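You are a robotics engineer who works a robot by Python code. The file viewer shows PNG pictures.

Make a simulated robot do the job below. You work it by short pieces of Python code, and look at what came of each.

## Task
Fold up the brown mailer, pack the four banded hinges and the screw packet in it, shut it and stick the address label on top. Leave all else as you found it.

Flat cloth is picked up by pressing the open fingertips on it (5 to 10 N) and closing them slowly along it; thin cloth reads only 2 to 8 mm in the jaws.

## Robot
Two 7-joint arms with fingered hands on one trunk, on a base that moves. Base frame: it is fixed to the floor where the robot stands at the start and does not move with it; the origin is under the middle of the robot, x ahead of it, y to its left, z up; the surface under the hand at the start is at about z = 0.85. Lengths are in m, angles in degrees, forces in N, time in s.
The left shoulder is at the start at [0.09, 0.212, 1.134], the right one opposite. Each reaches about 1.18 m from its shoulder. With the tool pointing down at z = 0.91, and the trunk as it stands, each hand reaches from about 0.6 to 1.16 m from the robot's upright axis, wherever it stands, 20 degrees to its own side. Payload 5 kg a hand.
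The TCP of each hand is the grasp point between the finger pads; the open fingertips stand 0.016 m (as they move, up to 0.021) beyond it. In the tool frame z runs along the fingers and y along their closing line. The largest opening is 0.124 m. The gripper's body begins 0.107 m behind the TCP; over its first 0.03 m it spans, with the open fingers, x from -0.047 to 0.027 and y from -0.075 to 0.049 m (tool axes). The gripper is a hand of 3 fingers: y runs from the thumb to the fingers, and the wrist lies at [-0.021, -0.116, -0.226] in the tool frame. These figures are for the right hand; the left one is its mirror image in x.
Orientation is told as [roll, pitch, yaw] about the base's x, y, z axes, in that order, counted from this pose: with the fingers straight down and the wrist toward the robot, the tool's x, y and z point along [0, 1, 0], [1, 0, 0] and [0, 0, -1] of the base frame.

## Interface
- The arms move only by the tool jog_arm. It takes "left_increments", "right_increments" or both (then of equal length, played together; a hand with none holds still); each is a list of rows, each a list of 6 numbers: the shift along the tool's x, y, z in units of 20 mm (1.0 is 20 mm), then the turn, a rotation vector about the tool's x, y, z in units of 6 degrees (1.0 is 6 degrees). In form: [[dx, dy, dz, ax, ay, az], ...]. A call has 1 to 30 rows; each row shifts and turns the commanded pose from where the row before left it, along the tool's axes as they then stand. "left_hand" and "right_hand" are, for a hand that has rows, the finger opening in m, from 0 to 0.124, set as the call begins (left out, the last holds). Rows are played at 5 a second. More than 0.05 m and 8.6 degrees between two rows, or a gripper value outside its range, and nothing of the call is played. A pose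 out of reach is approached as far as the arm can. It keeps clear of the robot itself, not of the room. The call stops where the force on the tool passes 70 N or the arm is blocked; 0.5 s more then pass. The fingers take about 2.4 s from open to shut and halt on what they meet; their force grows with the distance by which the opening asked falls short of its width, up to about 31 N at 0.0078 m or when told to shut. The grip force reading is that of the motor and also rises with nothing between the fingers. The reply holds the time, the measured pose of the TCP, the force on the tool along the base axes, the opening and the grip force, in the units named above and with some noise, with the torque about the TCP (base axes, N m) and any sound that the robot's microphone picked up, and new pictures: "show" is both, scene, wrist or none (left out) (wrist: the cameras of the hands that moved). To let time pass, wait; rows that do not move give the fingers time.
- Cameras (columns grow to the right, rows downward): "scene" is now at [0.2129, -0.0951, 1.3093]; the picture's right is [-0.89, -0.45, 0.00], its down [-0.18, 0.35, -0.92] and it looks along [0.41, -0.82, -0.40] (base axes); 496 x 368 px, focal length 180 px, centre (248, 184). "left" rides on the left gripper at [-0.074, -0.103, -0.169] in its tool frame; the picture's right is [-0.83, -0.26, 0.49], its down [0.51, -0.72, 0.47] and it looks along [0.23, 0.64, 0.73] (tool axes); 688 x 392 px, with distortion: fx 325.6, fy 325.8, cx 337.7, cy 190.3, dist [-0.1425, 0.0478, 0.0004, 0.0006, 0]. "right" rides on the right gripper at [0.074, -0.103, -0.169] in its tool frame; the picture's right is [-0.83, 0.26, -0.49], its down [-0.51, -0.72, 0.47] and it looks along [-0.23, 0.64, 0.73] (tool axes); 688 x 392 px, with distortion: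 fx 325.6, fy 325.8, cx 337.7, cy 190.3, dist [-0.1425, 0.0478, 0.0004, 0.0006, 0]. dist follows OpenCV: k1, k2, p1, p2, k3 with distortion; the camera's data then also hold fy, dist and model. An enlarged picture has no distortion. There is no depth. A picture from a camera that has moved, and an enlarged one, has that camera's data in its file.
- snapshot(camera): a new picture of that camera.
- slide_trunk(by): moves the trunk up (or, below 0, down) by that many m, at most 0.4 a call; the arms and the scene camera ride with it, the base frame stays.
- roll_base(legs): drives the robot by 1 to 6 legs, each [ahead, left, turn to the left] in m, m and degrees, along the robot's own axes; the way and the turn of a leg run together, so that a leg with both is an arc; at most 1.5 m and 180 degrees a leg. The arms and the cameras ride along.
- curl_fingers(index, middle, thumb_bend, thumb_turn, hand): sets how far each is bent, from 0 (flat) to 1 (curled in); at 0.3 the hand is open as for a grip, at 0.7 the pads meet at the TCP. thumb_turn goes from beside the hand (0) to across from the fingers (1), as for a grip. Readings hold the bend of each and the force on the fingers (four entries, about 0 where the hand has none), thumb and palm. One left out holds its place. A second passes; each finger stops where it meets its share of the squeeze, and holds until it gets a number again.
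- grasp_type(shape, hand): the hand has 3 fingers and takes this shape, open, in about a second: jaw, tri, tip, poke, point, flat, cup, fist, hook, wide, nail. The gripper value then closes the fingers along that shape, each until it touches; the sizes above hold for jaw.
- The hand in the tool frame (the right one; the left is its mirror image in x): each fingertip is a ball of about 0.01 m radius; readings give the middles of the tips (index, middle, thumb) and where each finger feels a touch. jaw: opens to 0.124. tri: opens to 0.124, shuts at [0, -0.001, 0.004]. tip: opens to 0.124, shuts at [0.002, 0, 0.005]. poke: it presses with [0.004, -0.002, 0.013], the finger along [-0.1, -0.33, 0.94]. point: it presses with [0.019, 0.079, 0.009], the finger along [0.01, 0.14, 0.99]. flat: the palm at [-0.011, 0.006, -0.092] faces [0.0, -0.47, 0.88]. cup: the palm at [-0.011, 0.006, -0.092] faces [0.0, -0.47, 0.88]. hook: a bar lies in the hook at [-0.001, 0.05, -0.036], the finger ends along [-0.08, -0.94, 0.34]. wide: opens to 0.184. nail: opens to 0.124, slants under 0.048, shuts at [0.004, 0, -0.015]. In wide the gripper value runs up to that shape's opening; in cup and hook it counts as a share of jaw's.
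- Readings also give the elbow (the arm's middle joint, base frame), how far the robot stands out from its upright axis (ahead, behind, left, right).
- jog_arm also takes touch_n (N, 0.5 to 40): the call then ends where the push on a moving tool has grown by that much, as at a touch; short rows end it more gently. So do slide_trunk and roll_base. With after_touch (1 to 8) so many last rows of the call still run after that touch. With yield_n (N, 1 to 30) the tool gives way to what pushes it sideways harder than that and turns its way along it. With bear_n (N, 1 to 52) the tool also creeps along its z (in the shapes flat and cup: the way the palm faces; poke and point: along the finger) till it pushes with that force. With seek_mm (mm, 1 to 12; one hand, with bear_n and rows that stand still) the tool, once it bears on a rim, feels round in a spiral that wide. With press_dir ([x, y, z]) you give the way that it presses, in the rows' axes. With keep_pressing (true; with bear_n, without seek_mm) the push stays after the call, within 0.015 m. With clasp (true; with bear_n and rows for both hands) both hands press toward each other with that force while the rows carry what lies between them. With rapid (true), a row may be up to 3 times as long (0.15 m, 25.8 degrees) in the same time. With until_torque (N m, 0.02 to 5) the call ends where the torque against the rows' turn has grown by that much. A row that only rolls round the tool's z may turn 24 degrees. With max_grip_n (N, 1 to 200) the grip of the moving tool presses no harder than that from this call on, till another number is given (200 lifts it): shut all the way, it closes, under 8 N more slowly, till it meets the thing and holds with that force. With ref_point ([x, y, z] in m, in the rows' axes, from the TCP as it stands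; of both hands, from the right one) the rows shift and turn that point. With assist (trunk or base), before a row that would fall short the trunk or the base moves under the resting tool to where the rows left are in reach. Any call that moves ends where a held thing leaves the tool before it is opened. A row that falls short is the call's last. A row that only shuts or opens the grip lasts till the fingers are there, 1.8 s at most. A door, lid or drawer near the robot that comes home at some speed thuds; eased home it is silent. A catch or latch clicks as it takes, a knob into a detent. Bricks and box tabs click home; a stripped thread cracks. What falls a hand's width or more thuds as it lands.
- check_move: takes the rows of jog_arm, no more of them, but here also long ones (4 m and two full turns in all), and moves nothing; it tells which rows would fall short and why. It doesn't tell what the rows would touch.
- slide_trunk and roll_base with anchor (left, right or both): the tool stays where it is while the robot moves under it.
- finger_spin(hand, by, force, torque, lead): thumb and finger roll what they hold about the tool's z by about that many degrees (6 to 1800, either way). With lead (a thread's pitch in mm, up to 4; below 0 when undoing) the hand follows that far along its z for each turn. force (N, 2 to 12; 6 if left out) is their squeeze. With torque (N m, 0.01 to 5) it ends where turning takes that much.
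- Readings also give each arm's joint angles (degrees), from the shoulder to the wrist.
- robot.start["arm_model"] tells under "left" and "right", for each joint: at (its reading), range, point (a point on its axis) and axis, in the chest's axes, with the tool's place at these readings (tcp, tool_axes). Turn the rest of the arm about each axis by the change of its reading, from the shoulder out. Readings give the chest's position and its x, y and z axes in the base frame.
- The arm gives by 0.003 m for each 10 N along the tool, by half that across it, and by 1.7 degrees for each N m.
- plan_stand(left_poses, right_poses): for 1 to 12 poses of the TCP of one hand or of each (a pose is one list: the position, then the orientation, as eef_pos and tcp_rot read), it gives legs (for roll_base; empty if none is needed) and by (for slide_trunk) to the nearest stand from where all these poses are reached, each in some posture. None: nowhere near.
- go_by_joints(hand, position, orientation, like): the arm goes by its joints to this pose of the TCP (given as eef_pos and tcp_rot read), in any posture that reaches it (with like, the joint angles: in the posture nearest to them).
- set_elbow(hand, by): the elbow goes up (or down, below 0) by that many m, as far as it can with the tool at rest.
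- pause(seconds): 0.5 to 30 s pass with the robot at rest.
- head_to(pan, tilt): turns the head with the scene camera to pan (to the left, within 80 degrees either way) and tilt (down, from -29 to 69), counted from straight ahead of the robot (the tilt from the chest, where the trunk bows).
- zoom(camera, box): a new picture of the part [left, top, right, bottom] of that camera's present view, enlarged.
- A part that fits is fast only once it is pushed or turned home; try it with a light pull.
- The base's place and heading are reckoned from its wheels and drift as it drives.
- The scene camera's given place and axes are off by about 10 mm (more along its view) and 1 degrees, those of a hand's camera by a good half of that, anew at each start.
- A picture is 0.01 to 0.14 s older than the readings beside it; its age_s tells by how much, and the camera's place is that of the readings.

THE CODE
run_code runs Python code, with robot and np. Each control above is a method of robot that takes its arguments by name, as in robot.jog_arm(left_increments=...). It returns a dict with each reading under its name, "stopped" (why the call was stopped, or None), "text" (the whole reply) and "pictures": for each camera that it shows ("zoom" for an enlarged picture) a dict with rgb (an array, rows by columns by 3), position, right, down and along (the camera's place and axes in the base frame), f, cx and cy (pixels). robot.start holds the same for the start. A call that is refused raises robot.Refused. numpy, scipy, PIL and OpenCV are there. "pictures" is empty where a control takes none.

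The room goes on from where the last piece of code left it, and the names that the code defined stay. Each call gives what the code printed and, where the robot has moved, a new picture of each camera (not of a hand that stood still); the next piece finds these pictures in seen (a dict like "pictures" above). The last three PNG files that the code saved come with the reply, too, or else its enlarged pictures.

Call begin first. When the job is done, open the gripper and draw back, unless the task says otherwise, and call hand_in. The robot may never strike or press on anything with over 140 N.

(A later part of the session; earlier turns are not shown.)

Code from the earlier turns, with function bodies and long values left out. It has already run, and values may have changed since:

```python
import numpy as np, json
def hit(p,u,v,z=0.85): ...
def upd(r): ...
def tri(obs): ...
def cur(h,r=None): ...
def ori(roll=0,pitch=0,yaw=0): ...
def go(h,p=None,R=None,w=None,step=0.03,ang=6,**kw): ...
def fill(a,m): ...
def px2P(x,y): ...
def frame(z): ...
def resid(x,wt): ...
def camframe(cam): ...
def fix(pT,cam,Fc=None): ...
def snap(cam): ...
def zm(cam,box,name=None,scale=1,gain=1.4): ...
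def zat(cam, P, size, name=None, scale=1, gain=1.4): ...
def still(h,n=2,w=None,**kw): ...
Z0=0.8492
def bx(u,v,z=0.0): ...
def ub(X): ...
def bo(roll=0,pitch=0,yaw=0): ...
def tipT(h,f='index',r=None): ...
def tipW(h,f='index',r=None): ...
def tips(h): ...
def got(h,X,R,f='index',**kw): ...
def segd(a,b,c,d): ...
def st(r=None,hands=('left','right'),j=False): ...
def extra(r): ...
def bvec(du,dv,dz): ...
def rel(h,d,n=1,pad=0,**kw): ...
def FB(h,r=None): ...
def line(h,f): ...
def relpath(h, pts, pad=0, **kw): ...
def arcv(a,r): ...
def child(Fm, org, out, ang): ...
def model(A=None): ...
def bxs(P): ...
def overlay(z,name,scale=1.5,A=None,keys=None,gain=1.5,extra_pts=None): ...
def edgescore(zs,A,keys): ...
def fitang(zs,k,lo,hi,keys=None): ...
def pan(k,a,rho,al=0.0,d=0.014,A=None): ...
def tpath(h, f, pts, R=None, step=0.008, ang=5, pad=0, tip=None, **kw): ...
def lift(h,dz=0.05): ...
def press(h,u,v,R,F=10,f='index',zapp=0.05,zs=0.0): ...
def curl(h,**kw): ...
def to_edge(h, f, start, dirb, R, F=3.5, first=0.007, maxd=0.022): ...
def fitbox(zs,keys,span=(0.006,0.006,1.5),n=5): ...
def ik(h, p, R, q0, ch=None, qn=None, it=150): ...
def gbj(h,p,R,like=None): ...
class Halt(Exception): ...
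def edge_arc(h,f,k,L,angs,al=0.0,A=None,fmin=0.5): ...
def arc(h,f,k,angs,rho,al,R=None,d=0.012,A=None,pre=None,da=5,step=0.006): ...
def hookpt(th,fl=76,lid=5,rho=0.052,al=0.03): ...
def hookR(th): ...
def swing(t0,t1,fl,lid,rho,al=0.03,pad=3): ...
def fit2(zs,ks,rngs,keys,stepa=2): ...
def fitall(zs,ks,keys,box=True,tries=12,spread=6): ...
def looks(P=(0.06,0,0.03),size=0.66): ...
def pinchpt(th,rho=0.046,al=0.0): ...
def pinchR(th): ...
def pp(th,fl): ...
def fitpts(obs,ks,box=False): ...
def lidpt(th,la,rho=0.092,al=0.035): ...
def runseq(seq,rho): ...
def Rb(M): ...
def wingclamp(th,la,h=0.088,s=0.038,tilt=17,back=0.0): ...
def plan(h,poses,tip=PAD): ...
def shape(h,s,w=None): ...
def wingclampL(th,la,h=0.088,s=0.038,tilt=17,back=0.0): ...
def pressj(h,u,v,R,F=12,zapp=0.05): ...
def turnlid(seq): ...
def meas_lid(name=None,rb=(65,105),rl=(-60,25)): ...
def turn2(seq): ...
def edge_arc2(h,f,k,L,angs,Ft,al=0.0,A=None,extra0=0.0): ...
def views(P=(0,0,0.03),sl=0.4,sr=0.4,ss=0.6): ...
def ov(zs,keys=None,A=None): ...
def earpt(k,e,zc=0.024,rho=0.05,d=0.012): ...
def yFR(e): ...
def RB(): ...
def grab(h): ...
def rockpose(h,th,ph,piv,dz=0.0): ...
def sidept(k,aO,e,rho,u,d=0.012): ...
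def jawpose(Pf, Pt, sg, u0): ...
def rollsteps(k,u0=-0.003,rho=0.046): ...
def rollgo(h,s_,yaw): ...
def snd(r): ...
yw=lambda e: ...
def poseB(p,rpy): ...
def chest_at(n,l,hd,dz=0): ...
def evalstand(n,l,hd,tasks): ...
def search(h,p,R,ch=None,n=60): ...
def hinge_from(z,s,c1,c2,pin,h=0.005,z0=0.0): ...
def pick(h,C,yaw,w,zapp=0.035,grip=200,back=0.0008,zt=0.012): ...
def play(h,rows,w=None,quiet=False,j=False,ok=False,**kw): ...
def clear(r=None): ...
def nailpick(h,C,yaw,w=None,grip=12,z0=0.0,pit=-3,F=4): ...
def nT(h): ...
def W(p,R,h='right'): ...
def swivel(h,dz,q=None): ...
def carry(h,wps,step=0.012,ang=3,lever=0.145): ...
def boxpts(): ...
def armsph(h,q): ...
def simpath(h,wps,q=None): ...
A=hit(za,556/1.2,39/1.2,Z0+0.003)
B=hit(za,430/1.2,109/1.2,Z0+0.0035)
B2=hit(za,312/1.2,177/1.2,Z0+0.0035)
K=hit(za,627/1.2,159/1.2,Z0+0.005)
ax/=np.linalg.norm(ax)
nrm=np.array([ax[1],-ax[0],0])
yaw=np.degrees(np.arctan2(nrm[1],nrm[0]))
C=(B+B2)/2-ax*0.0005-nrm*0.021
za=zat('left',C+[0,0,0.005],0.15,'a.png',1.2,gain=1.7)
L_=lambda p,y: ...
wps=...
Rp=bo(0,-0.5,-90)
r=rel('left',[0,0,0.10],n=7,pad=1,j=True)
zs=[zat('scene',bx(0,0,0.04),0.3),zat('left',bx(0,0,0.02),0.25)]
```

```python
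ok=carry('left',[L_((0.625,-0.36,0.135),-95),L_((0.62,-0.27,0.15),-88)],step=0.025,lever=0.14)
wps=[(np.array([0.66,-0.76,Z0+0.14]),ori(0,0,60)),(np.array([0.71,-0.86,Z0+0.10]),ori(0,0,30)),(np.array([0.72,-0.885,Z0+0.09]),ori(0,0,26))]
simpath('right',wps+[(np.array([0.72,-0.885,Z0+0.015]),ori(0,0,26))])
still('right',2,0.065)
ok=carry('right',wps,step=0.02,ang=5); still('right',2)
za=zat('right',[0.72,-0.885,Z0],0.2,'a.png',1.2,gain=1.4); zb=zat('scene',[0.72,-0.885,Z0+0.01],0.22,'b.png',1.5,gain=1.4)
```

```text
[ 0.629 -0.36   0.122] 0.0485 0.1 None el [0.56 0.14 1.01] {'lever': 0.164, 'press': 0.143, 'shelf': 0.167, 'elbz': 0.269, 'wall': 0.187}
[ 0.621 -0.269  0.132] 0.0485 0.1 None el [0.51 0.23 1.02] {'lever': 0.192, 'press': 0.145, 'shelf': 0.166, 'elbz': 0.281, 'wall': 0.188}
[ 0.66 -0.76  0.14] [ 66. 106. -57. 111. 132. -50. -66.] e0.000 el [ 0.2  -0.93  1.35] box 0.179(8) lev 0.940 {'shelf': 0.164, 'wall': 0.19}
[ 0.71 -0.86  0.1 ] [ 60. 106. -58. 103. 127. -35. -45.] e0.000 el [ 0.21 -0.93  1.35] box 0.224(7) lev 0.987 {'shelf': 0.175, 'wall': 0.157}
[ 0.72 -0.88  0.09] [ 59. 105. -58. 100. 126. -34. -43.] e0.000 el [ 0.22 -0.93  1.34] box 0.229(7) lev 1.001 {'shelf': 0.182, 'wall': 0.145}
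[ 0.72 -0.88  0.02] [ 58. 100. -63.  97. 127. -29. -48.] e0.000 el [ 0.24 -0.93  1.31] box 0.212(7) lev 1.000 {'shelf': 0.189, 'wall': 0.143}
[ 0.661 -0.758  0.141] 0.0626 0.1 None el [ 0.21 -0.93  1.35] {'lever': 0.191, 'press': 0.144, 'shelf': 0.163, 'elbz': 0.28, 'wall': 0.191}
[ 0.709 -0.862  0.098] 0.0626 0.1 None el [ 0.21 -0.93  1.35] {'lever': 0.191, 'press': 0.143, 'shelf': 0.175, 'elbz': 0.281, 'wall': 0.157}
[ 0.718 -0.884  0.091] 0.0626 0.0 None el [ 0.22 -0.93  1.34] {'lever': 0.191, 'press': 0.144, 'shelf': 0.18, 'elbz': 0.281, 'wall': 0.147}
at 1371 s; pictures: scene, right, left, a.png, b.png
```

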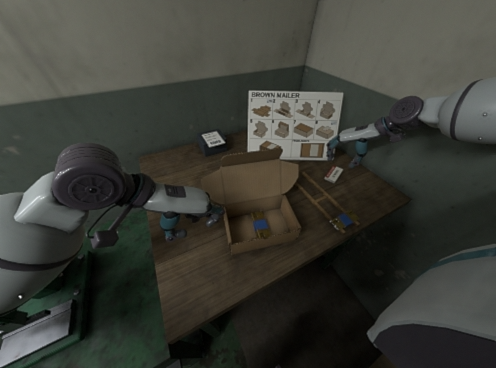

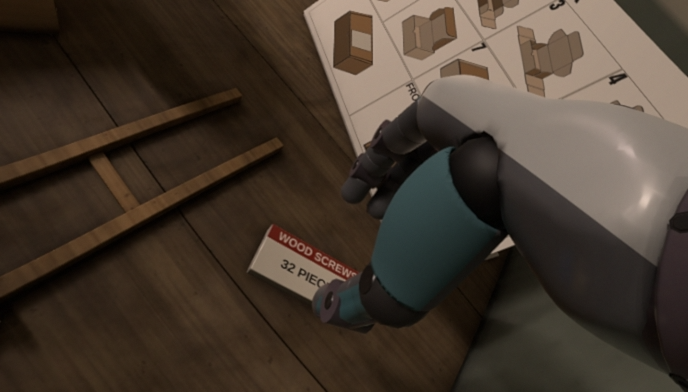

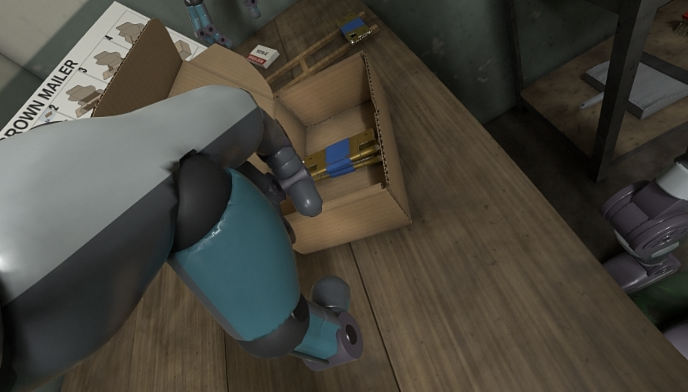

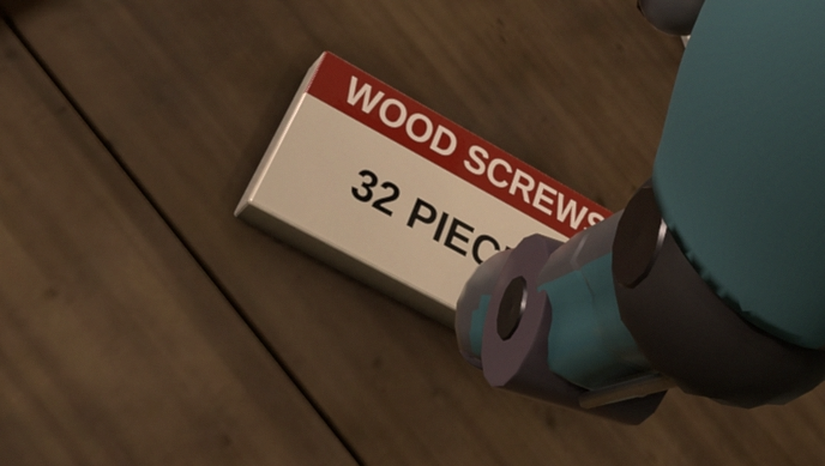

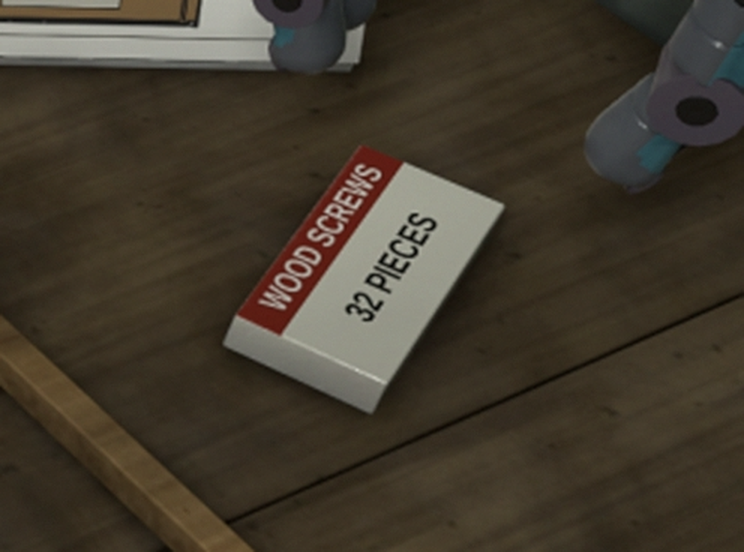

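```python
for nm,a,b in [('top near-left',(247,203),(386,383)),('top far-left',(327,51),(238,317)),('bot near-left',(235,214),(373,414))]:
    P,e=tri([(za,a[0]/1.2,a[1]/1.2),(zb,b[0]/1.5,b[1]/1.5)]); print(nm,(P-[0,0,Z0]).round(4),e)
hh=0.012
Q=[hit(zb,u/1.5,v/1.5,Z0+hh) for u,v in ((386,383),(238,317),(362,145),(505,206))]; print(np.round(Q,4))
C=np.mean(Q,0); d=(Q[1]-Q[0])+(Q[2]-Q[3]); e_=(Q[2]-Q[1])+(Q[3]-Q[0]); yaw=np.degrees(np.arctan2(e_[1],e_[0]))+90
print(C,yaw,np.linalg.norm(d)/2,np.linalg.norm(e_)/2)
A=hit(za,247/1.2,203/1.2,Z0+hh); B=hit(za,327/1.2,51/1.2,Z0+hh); print(A,B)
C=C+((A+B)/2-(Q[0]+Q[1])/2)*0.6; print(C)
```

```text
top near-left [ 0.6824 -0.8547  0.0111] [0.001, 0.001]
top far-left [ 0.7221 -0.8353  0.0109] [0.0002, 0.0002]
bot near-left [ 6.823e-01 -8.546e-01 -5.000e-04] [0.0003, 0.0003]
[[ 0.683  -0.854   0.8612]
 [ 0.7216 -0.8343  0.8612]
 [ 0.7658 -0.9234  0.8612]
 [ 0.7259 -0.9426  0.8612]]
[ 0.72408828 -0.8885689   0.8612    ] 26.121017487378673 0.04375462937390569 0.09898589884938525
[ 0.6809312  -0.85489735  0.8612    ] [ 0.72128923 -0.83549415  0.8612    ]
[ 0.72337556 -0.88920784  0.8612    ]
at 1371 s; pictures: none, as the robot has not moved
```

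```python
R=ori(0,-0.7,yaw); t=np.array([-0.002,0,0.0045])
for z_ in (0.05,0.02):
    go('right',np.array([C[0],C[1],Z0+z_])-R@t,R,w=0.06 if z_>0.03 else None,step=0.012,quiet=True); still('right',2)
r=rel('right',[0,0,-0.012],n=8,touch_n=2,quiet=True); print(r['stopped'],(cur('right')[0]+R@t-[0,0,Z0]).round(4),r['right_finger forces'])
r=still('right',3,bear_n=3); print((cur('right')[0]+R@t-[0,0,Z0]).round(4),r['right_finger forces'])
r=still('right',8,0.0,max_grip_n=14,bear_n=3); print(r['right_grip_width'],r['right_finger forces'],r.get('right_touch'),r['right_fingertips'])
if r['right_grip_width']>0.035:
    r=rel('right',[0,0,0.025],n=5,pad=4,ok=True); print(r['right_grip_width'],r['right_finger forces'],r.get('right_touch'),r.get('right_mean force'))
za=zat('right',C+[0,0,0.02],0.2,'a.png',1.2,gain=1.4); zb=zat('scene',C+[0,0,0.02],0.22,'b.png',1.5,gain=1.4)
```

```text
stopped in row 8 (right hand): the force on the tool changed by as much as was asked; the commanded pose now lies on the row's line, as far along as the tool got [ 0.7236 -0.8884  0.0135] [0.0, 0.0, 0.0, 0.0, 1.9, 0.0]
[ 0.7242 -0.8909  0.0121] [0.1, 0.0, 0.1, 0.1, 2.0, 0.0]
0.0393 [8.1, 5.3, 0.0, 0.0, 16.5, 0.0] [[0.0078, 0.0191, 0.0055], [-0.0161, 0.019, 0.0046], [0.0018, -0.0288, 0.0063]] [[0.0083, 0.0262, 0.0055], [-0.0154, 0.0261, 0.0043], [0.0001, -0.0347, 0.0028]]
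t=1382.0
  r p=[0.7233, -0.8875, 0.8894] rpy=[0.0, -0.8, 25.9] F=[0.2, 0.2, -1.3] w=0.0390 gf=14.3
0.039 [8.6, 5.4, 0.0, 0.1, 13.9, 0.1] [[0.0076, 0.0188, 0.0047], [-0.0151, 0.0187, 0.0041], [0.0003, -0.0256, 0.0036]] [-0.26, -0.3, -0.5]
at 1382 s; pictures: scene, right, a.png, b.png
```

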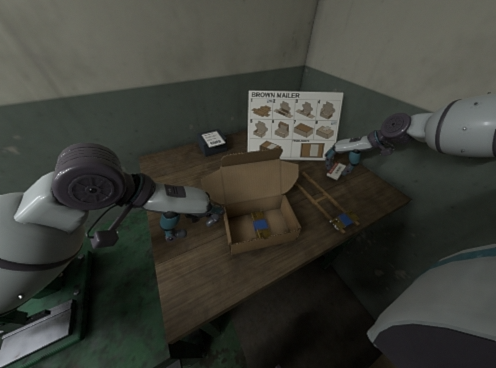

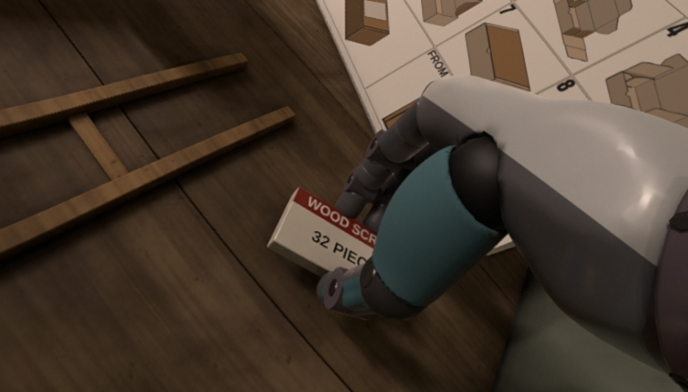

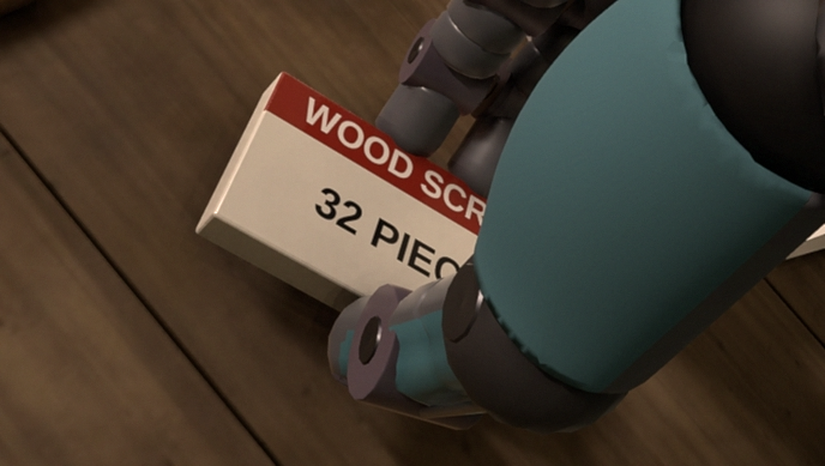

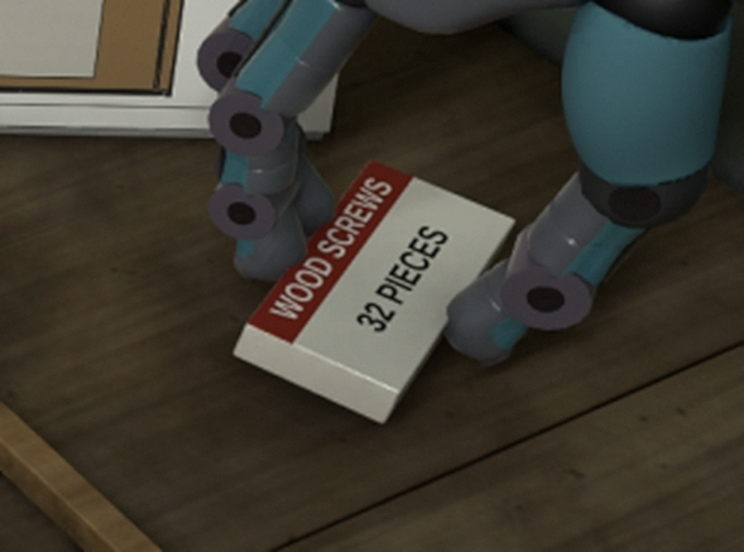

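```python
simpath('left',[L_((0.61,-0.24,0.15),-88),L_((0.60,-0.20,0.15),-88),L_((0.58,-0.17,0.15),-88)])
tp=np.array([-0.002,-0.0035,0.010])
Rp=bo(0,-6,90)
PW=lambda p,R:(np.array(p,float)-R@tp,R)
wpsP=[PW([0.70,-0.84,Z0+0.06],ori(0,-1,40)),PW([0.64,-0.74,Z0+0.08],ori(0,-2,65)),PW([0.615,-0.65,Z0+0.11],ori(0,-3,80)),PW(bx(0.005,-0.05,0.11),bo(0,-4,92)),PW(bx(0.008,0.044,0.11),Rp),PW(bx(0.008,0.044,0.035),Rp)]
simpath('right',wpsP)
```

```text
[ 0.61 -0.24  0.13] [ 77.  37. -54. 131.  80. -79. -12.] e0.000 el [0.49 0.26 1.02] box 0.183(8) lev 0.083 {'lever': 0.202, 'press': 0.154, 'elbz': 0.285}
[ 0.6  -0.2   0.13] [ 75.  43. -52. 133.  83. -78. -15.] e0.000 el [0.46 0.29 1.03] box 0.215(8) lev 0.088 {'lever': 0.214, 'press': 0.17, 'elbz': 0.294}
[ 0.58 -0.17  0.13] [ 73.  48. -49. 136.  85. -77. -16.] e0.000 el [0.43 0.32 1.04] box 0.248(8) lev 0.104 {'lever': 0.228, 'press': 0.189, 'elbz': 0.304}
[ 0.7  -0.84  0.07] [ 63. 103. -62. 102. 132. -37. -59.] e0.000 el [ 0.22 -0.93  1.33] box 0.208(8) lev 0.988 {'shelf': 0.182, 'wall': 0.16}
[ 0.64 -0.74  0.09] [ 66. 105. -63. 113. 134. -47. -74.] e0.000 el [ 0.21 -0.93  1.34] box 0.147(8) lev 0.924 {'shelf': 0.168, 'wall': 0.189}
[ 0.61 -0.65  0.12] [ 67. 103. -58. 122. 130. -53. -73.] e0.000 el [ 0.22 -0.93  1.33] box 0.107(8) lev 0.842 {'shelf': 0.181, 'wall': 0.186}
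[ 0.61 -0.5   0.12] [ 65.  90. -50. 132. 111. -50. -46.] e0.000 el [ 0.29 -0.93  1.25] box 0.046(8) lev 0.701 {'shelf': 0.204, 'wall': 0.186}
[ 0.64 -0.41  0.12] [ 68.  77. -49. 134.  97. -52. -27.] e0.000 el [ 0.36 -0.9   1.17] box 0.039(8) lev 0.613 {'shelf': 0.224, 'wall': 0.211}
[ 0.64 -0.41  0.05] [ 62.  75. -54. 131.  91. -47. -31.] e0.000 el [ 0.36 -0.9   1.15] box 0.018(6) lev 0.612 {'shelf': 0.223, 'wall': 0.215}
at 1382 s; pictures: none, as the robot has not moved
```

```python
ok=carry('left',[L_((0.60,-0.22,0.15),-88),L_((0.58,-0.18,0.15),-88)],step=0.02,lever=0.14)
ok=carry('right',wpsP[:5],step=0.015,ang=4)
ok=carry('right',[PW(bx(0.008,0.043,0.055),Rp)],step=0.01); still('right',2)
zs=[zat('scene',bx(0,0,0.04),0.3),zat('left',bx(0,0.04,0.04),0.3),zat('right',bx(0,0.02,0.02),0.25)]; ov(zs)
```

```text
[ 0.603 -0.22   0.135] 0.0485 0.0 None el [0.48 0.28 1.03] {'lever': 0.211, 'press': 0.163, 'shelf': 0.186, 'elbz': 0.288, 'wall': 0.142}
[ 0.582 -0.181  0.133] 0.0485 0.0 None el [0.44 0.31 1.04] {'lever': 0.229, 'press': 0.186, 'shelf': 0.186, 'elbz': 0.3, 'wall': 0.143}
[ 0.701 -0.836  0.075] 0.039 8.6 [[0.008, 0.0194, 0.005], [-0.0154, 0.0188, 0.0038], [0.0003, -0.0264, 0.0031]] el [ 0.22 -0.93  1.33] {'lever': 0.228, 'press': 0.185, 'shelf': 0.181, 'elbz': 0.298, 'wall': 0.161}
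[ 0.64  -0.735  0.086] 0.0384 8.7 [[0.0076, 0.0186, 0.0048], [-0.0153, 0.0194, 0.0054], [0.0006, -0.0261, 0.0028]] el [ 0.21 -0.93  1.34] {'lever': 0.228, 'press': 0.185, 'shelf': 0.169, 'elbz': 0.298, 'wall': 0.189}
[ 0.612 -0.648  0.121] 0.0384 8.7 [[0.0074, 0.0187, 0.0049], [-0.0149, 0.0194, 0.0046], [-0.0008, -0.0256, 0.0026]] el [ 0.22 -0.93  1.33] {'lever': 0.228, 'press': 0.185, 'shelf': 0.18, 'elbz': 0.298, 'wall': 0.187}
[ 0.616 -0.501  0.119] 0.0382 9.1 [[0.0076, 0.0192, 0.0051], [-0.0155, 0.0196, 0.0048], [0.001, -0.0258, 0.0035]] el [ 0.29 -0.93  1.25] {'lever': 0.228, 'press': 0.185, 'shelf': 0.205, 'elbz': 0.3, 'wall': 0.187}
[ 0.637 -0.411  0.12 ] 0.0382 8.9 [[0.0081, 0.0192, 0.0049], [-0.0154, 0.0193, 0.0053], [-0.0002, -0.0263, 0.0035]] el [ 0.36 -0.91  1.17] {'lever': 0.228, 'press': 0.184, 'shelf': 0.224, 'elbz': 0.297, 'wall': 0.209}
[ 0.636 -0.412  0.068] 0.0376 8.0 [[0.0097, 0.0193, 0.0051], [-0.0148, 0.019, 0.0053], [0.0001, -0.0257, 0.0036]] el [ 0.36 -0.9   1.16] {'lever': 0.228, 'press': 0.185, 'shelf': 0.222, 'elbz': 0.297, 'wall': 0.21}
at 1396 s; pictures: scene, right, left, a.png, b.png, c.png
```

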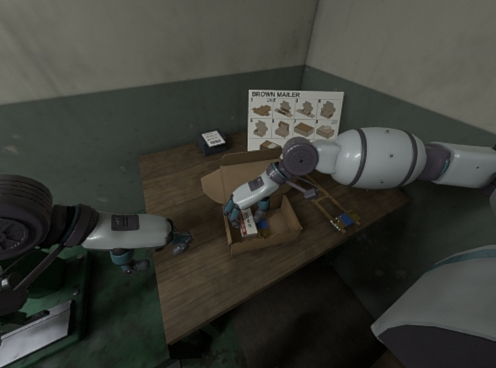

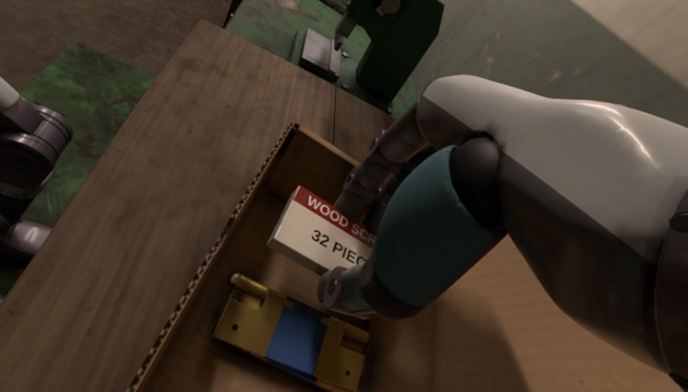

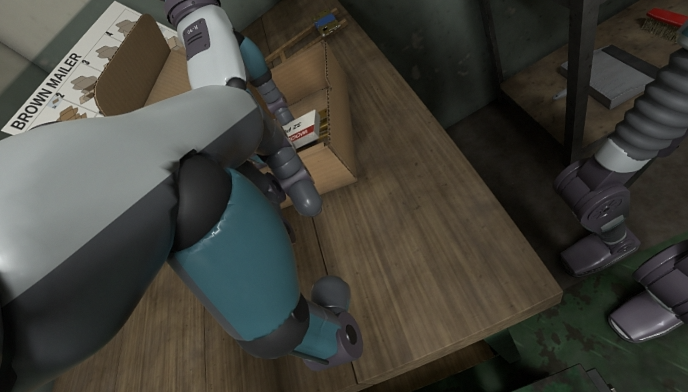

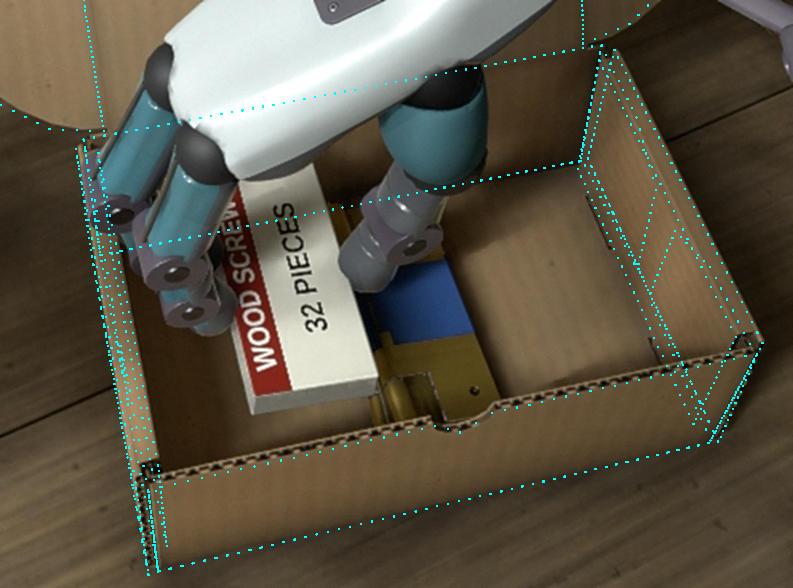

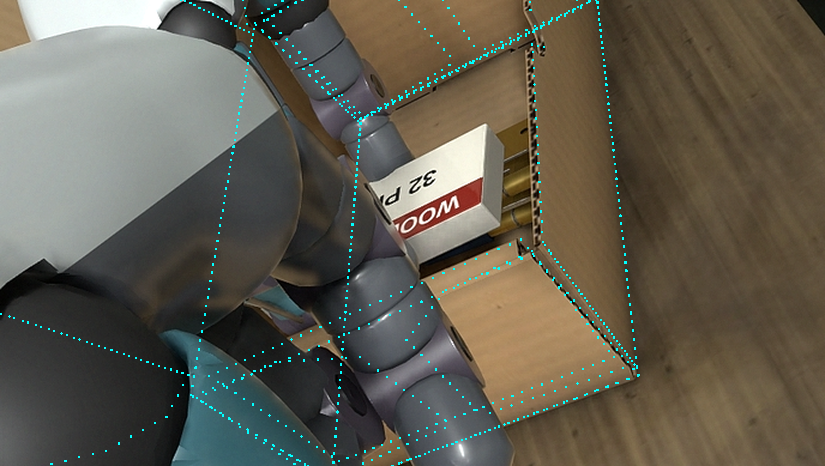

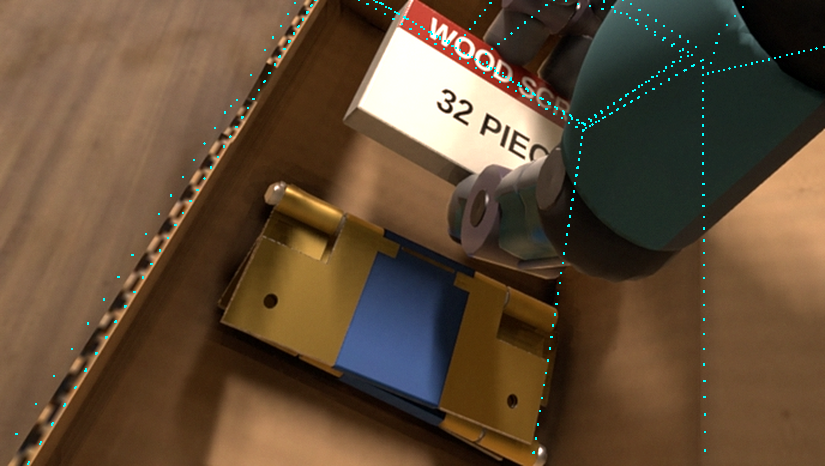

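```python
r=rel('right',[0,0,-0.035],n=14,touch_n=1.5,quiet=True,ok=True); print(r['stopped'],ub(cur('right')[0]+Rp@tp).round(4),r['right_finger forces'],r.get('right_touch'))
r=rel('right',[0,0,0.0015],n=1,quiet=True,ok=True)
r=still('right',5,0.05,ok=True); print(snd(r))
r=rel('right',bvec(0,-0.006,0.09),n=6,pad=1,quiet=True)
ok=carry('right',[PW(bx(0.0,-0.06,0.13),bo(0,-3,95)),(np.array([0.58,-0.66,Z0+0.13]),ori(0,0,90))],step=0.02,ang=5); still('right',1)
zs=[zat('scene',bx(0,0,0.04),0.3),zat('right',bx(0,0.02,0.02),0.3)]; ov(zs)
```

```text
stopped in row 4 (right hand): the force on the tool changed by as much as was asked; the commanded pose now lies on the row's line, as far along as the tool got [0.0086 0.0406 0.0513] [8.1, 6.0, 0.1, 0.0, 13.8, 0.0] [[0.0085, 0.019, 0.0049], [-0.0149, 0.0199, 0.0052], [0.001, -0.0267, 0.0039]]
[]
[ 0.606 -0.51   0.14 ] 0.0503 0.0 None el [ 0.28 -0.93  1.26] {'lever': 0.228, 'press': 0.185, 'shelf': 0.202, 'elbz': 0.297, 'wall': 0.185}
[ 0.579 -0.663  0.133] 0.0503 0.0 None el [ 0.2  -0.93  1.34] {'lever': 0.229, 'press': 0.185, 'shelf': 0.164, 'elbz': 0.297, 'wall': 0.187}
at 1405 s; pictures: scene, right, a.png, b.png
```

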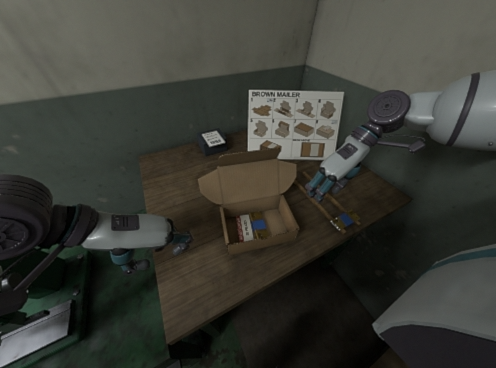

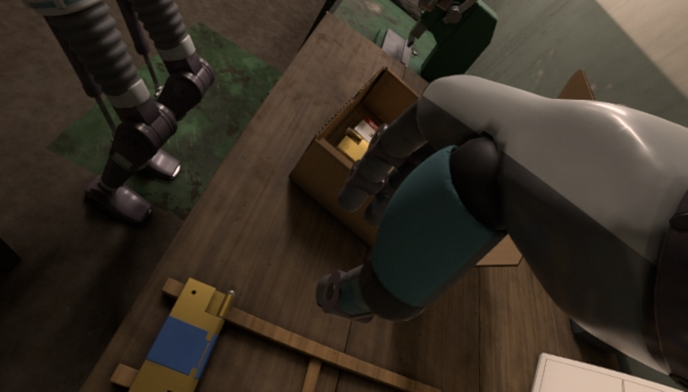

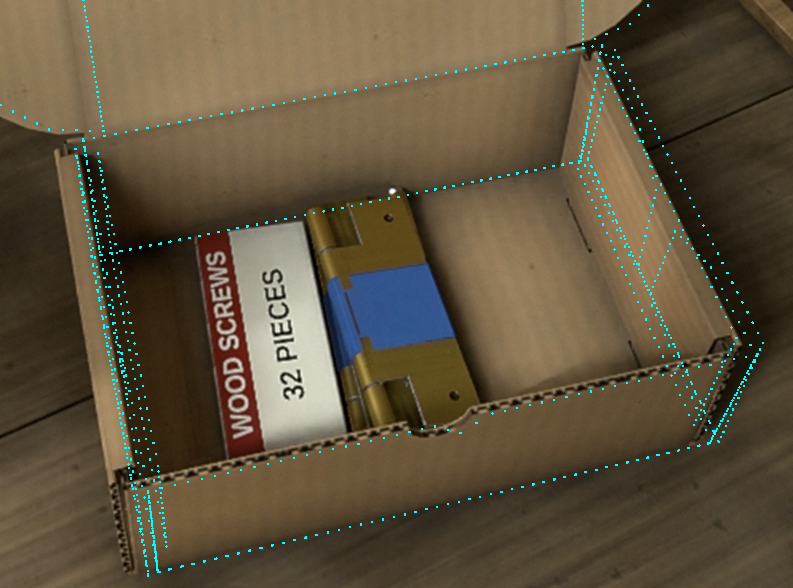

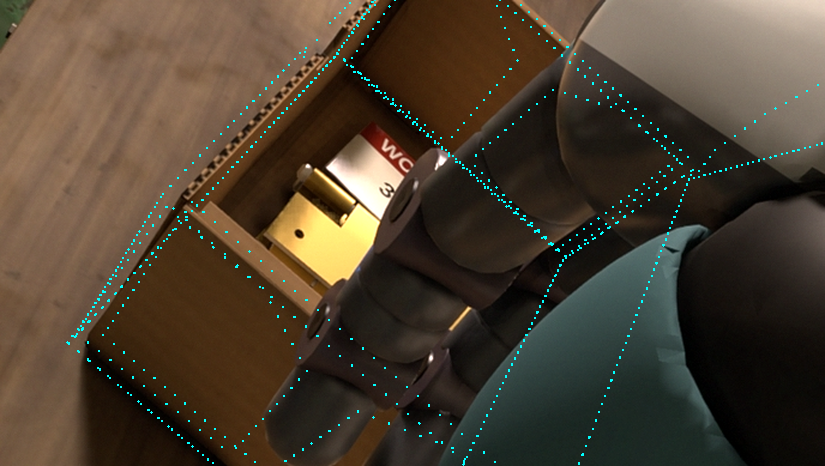

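```python
fitbox(zs,['F','B','L','R','Ls','Rs'],(0.012,0.012,3),7)
wps=[(np.array([0.545,-0.72,Z0+0.10]),ori(0,0,90)),(np.array([0.535,-0.742,Z0+0.08]),ori(0,0,90))]
simpath('right',wps+[(np.array([0.517,-0.742,Z0+0.02]),ori(0,0,90))])
still('right',2,0.124)
ok=carry('right',wps,step=0.015,ang=5); r=still('right',4); print(r['right_fingertips'])
za=zat('right',[0.517,-0.742,Z0+0.015],0.2,'a.png',1.2,gain=1.4); zb=zat('scene',[0.517,-0.742,Z0+0.015],0.2,'b.png',1.5,gain=1.7)
```

```text
BOX [0.6257, -0.4487, -11.16]
[ 0.55 -0.72  0.1 ] [ 68. 111. -65. 121. 135. -59. -93.] e0.000 el [ 0.18 -0.92  1.37] box 0.180(8) lev 0.915 {'shelf': 0.137, 'wall': 0.196}
[ 0.54 -0.74  0.08] [ 67. 111. -69. 119. 136. -59. -98.] e0.000 el [ 0.17 -0.92  1.37] box 0.196(8) lev 0.938 {'shelf': 0.134, 'wall': 0.196}
[ 0.52 -0.74  0.02] [  66.  109.  -75.  118.  134.  -53. -102.] e0.000 el [ 0.19 -0.92  1.35] box 0.194(8) lev 0.940 {'shelf': 0.147, 'wall': 0.192}
[ 0.544 -0.717  0.098] 0.1229 0.0 None el [ 0.18 -0.92  1.37] {'lever': 0.229, 'press': 0.185, 'shelf': 0.136, 'elbz': 0.297, 'wall': 0.195}
[ 0.536 -0.745  0.081] 0.1229 0.0 None el [ 0.17 -0.92  1.36] {'lever': 0.229, 'press': 0.185, 'shelf': 0.134, 'elbz': 0.297, 'wall': 0.195}
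[[0.0089, 0.0684, 0.0058], [-0.0156, 0.0722, 0.0053], [0.0005, -0.0722, 0.0022]]
at 1411 s; pictures: scene, right, a.png, b.png
```

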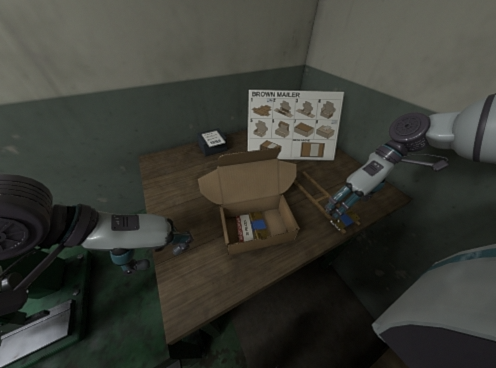

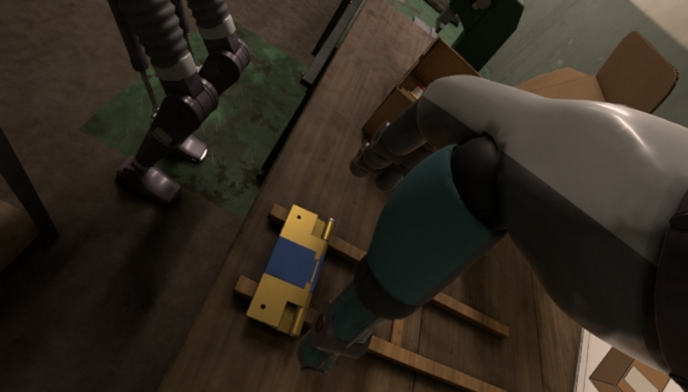

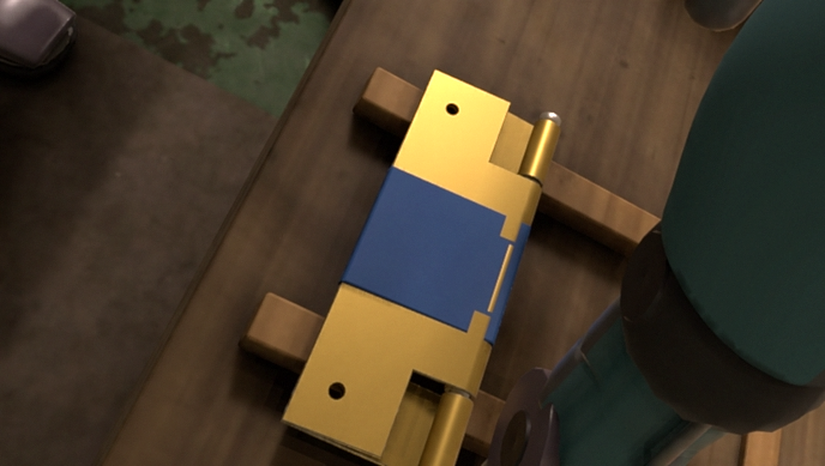

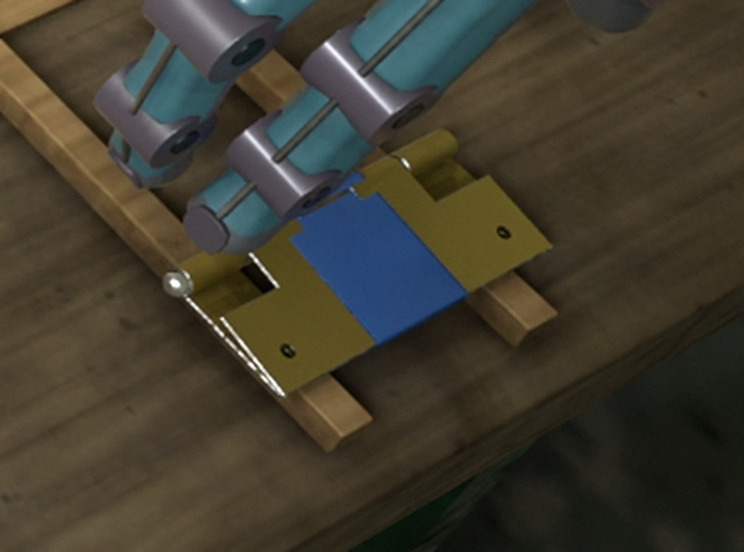

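```python
TP={}
for nm,a,b in [('leaf L',(435,70),(283,392)),('leaf R',(283,421),(552,245)),('pin',(551,120),(177,284)),('hole L',(452,109),(288,351)),('hole R',(337,390),(503,233)),('notch L',(510,103),(221,318)),('notch R',(381,459),(490,176)),('railL top outer',(378,67),(338,440)),('railL top inner',(363,98),(372,419)),('railR top inner',(269,292),(527,329)),('railR top outer',(247,335),(557,313))]:
    P,e=tri([(za,a[0]/1.2,a[1]/1.2),(zb,b[0]/1.5,b[1]/1.5)]); TP[nm]=P; print(nm,(P-[0,0,Z0]).round(4),e)
```

```text
leaf L [ 0.5022 -0.697   0.0112] [0.0003, 0.0003]
leaf R [ 0.5059 -0.799   0.0102] [0.0008, 0.0008]
pin [ 0.5387 -0.6933  0.0138] [0.001, 0.001]
hole L [ 0.5108 -0.7063  0.0123] [0.0007, 0.0007]
hole R [ 0.514  -0.7884  0.0118] [0.0008, 0.0008]
notch L [ 0.5252 -0.6959  0.0144] [0.0007, 0.0007]
notch R [ 0.529  -0.7983  0.014 ] [0.0012, 0.0012]
railL top outer [ 0.4874 -0.703   0.0067] [0.0007, 0.0007]
railL top inner [ 0.4878 -0.7149  0.0078] [0.0006, 0.0006]
railR top inner [ 0.4902 -0.7738  0.0074] [0.0005, 0.0005]
railR top outer [ 0.4903 -0.785   0.0076] [0.0005, 0.0005]
at 1411 s; pictures: none, as the robot has not moved
```

```python
R=ori(0,-1.2,92.1); t=np.array([0,0,0.004]); C=np.array([0.5235,-0.7465,0])
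for z_ in (0.05,0.021):
    go('right',np.array([C[0],C[1],Z0+z_])-R@t,R,w=0.119 if z_>0.03 else None,step=0.012,quiet=True); still('right',2)
print(clear(),(cur('right')[0]+R@t-[0,0,Z0]).round(4))
r=rel('right',[0,0,-0.012],n=8,touch_n=2,quiet=True); print(r['stopped'],(cur('right')[0]+R@t-[0,0,Z0]).round(4),r['right_finger forces'],r.get('right_touch'))
r=still('right',3,bear_n=2); print((cur('right')[0]+R@t-[0,0,Z0]).round(4),r['right_finger forces'])
r=still('right',8,0.08,max_grip_n=16); print(r['right_grip_width'],r['right_finger forces'],r.get('right_touch'),r['right_fingertips'],r['right_mean force'])
za=zat('right',C+[0,0,Z0+0.015],0.2,'c.png',1.0,gain=1.4)
if r['right_grip_width']>0.09:
    r=rel('right',[0,0,0.02],n=5,pad=4,ok=True); print(r['right_grip_width'],r['right_finger forces'],r.get('right_touch'),r.get('right_mean force'))
za=zat('right',C+[0,0,Z0+0.025],0.2,'a.png',1.2,gain=1.4); zb=zat('scene',C+[0,0,Z0+0.025],0.22,'b.png',1.5,gain=1.7)
```

```text
{'lever': 0.229, 'press': 0.185, 'shelf': 0.15, 'elbz': 0.297, 'wall': 0.19} [ 0.5228 -0.7492  0.0208]
stopped in row 8 (right hand): the force on the tool changed by as much as was asked; the commanded pose now lies on the row's line, as far along as the tool got [ 0.5242 -0.7474  0.0112] [0.0, 0.4, 0.0, 0.0, 0.2, 0.0] [None, [-0.0105, 0.072, 0.0164], None]
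[ 0.5238 -0.7479  0.0109] [0.0, 1.9, 0.0, 0.0, 0.5, 0.0]
0.1061 [6.2, 7.9, 0.0, 0.0, 15.6, 0.0] [[0.0094, 0.0536, 0.0016], [-0.0136, 0.0546, 0.0076], [0.0013, -0.0557, 0.0034]] [[0.0084, 0.0602, 0.0053], [-0.0148, 0.0597, 0.0053], [-0.0003, -0.0605, 0.0044]] [-0.37, -0.75, 3.48]
t=1420.3
  r p=[0.5227, -0.7474, 0.8835] rpy=[-0.2, -1.0, 92.3] F=[-0.2, 0.2, -1.7] w=0.1048 gf=16.0
0.1048 [7.3, 6.1, 0.1, 0.0, 13.4, 0.0] [[0.0075, 0.052, 0.0017], [-0.0163, 0.053, 0.0052], [-0.0002, -0.0524, 0.0012]] [0.0, -0.1, -1.23]
at 1420 s; pictures: scene, right, c.png, a.png, b.png
```

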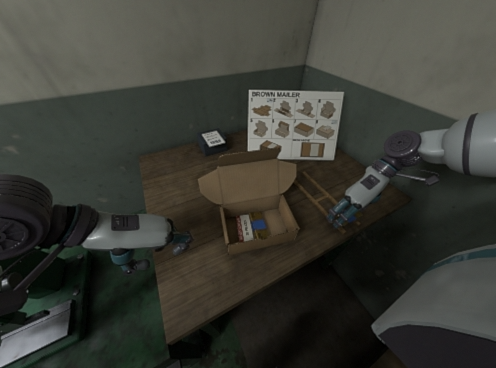

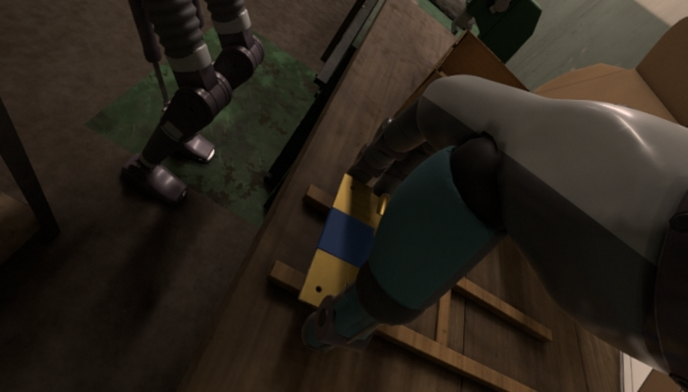

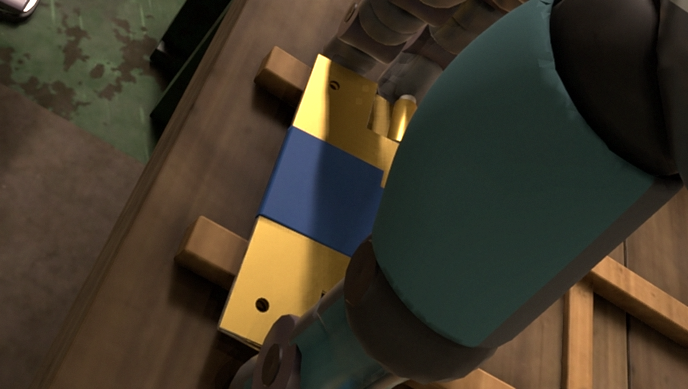

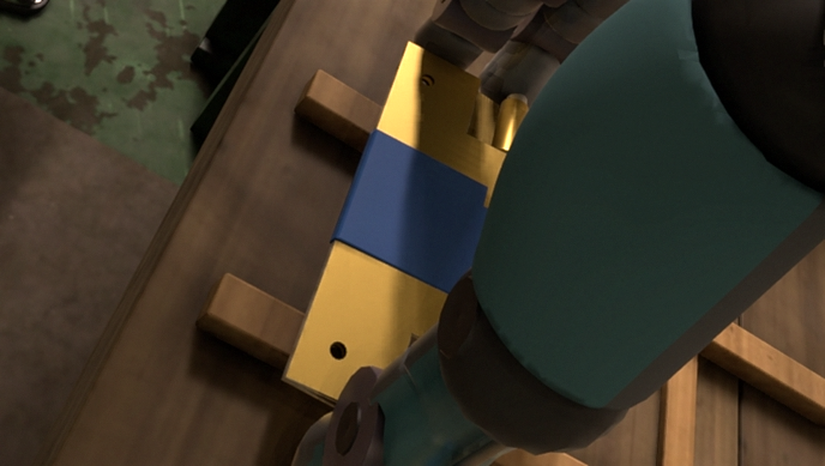

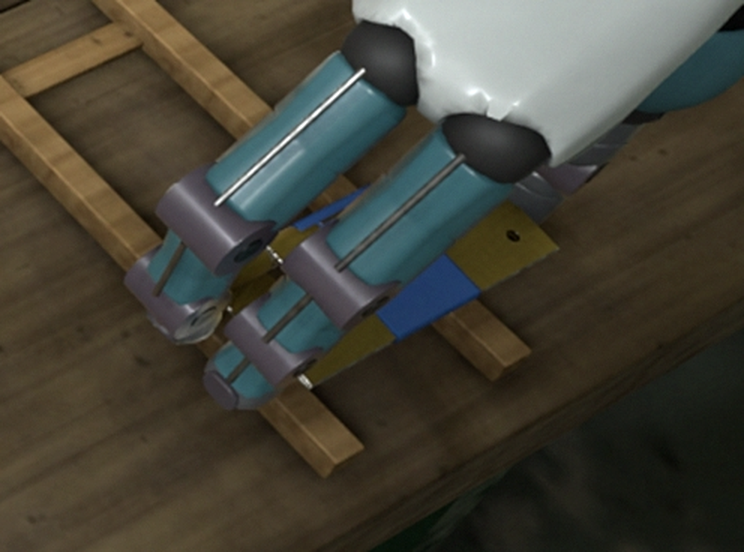

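```python
tp=np.array([0,0,0.003]); Rp=bo(0,-1.2,90)
wps=[PW([0.55,-0.735,Z0+0.06],ori(0,-1.2,90)),PW([0.59,-0.69,Z0+0.10],ori(0,-1.2,86)),PW([0.61,-0.60,Z0+0.11],ori(0,-1.2,82)),PW(bx(0.008,-0.005,0.11),Rp)]
simpath('right',wps)
ok=carry('right',wps,step=0.015,ang=4)
ok=carry('right',[PW(bx(0.008,-0.005,0.055),Rp)],step=0.01); still('right',2)
zs=[zat('scene',bx(0,0,0.04),0.3),zat('left',bx(0,0.04,0.04),0.3),zat('right',bx(0,0.0,0.02),0.3)]; ov(zs)
```

```text
[ 0.55 -0.74  0.06] [ 67. 108. -69. 117. 135. -58. -98.] e0.000 el [ 0.19 -0.92  1.35] box 0.179(8) lev 0.931 {'shelf': 0.152, 'wall': 0.19}
[ 0.59 -0.69  0.1 ] [ 68. 105. -61. 119. 132. -58. -84.] e0.000 el [ 0.21 -0.93  1.34] box 0.138(8) lev 0.882 {'shelf': 0.168, 'wall': 0.187}
[ 0.61 -0.6   0.11] [ 66.  99. -55. 126. 122. -52. -64.] e0.000 el [ 0.24 -0.93  1.3 ] box 0.090(8) lev 0.791 {'shelf': 0.189, 'wall': 0.183}
[ 0.63 -0.46  0.11] [ 67.  80. -49. 133.  98. -56. -30.] e0.000 el [ 0.34 -0.92  1.19] box 0.036(8) lev 0.645 {'shelf': 0.218, 'wall': 0.2}
[ 0.551 -0.736  0.066] 0.1049 7.0 [[0.009, 0.0533, 0.0026], [-0.0149, 0.053, 0.0051], [-0.0002, -0.0527, 0.0011]] el [ 0.19 -0.92  1.35] {'lever': 0.229, 'press': 0.185, 'shelf': 0.151, 'elbz': 0.297, 'wall': 0.19}
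[ 0.589 -0.691  0.101] 0.1049 6.9 [[0.0084, 0.0534, 0.0017], [-0.0153, 0.0525, 0.005], [-0.0009, -0.053, 0.0012]] el [ 0.21 -0.93  1.34] {'lever': 0.228, 'press': 0.185, 'shelf': 0.168, 'elbz': 0.297, 'wall': 0.186}
[ 0.61  -0.599  0.113] 0.1061 7.2 [[0.0089, 0.0531, 0.0018], [-0.0148, 0.0523, 0.0046], [0.0, -0.0531, 0.0006]] el [ 0.24 -0.93  1.3 ] {'lever': 0.228, 'press': 0.185, 'shelf': 0.19, 'elbz': 0.297, 'wall': 0.182}
[ 0.634 -0.456  0.112] 0.1061 7.1 [[0.0088, 0.0524, 0.0025], [-0.014, 0.0531, 0.0052], [0.0, -0.0528, 0.0013]] el [ 0.34 -0.91  1.19] {'lever': 0.228, 'press': 0.184, 'shelf': 0.219, 'elbz': 0.297, 'wall': 0.199}
[ 0.632 -0.455  0.058] 0.105 7.1 [[0.0094, 0.0535, 0.0013], [-0.0149, 0.0527, 0.0051], [0.0002, -0.0535, 0.0014]] el [ 0.34 -0.91  1.18] {'lever': 0.229, 'press': 0.185, 'shelf': 0.218, 'elbz': 0.294, 'wall': 0.202}
at 1429 s; pictures: scene, right, a.png, b.png, c.png
```

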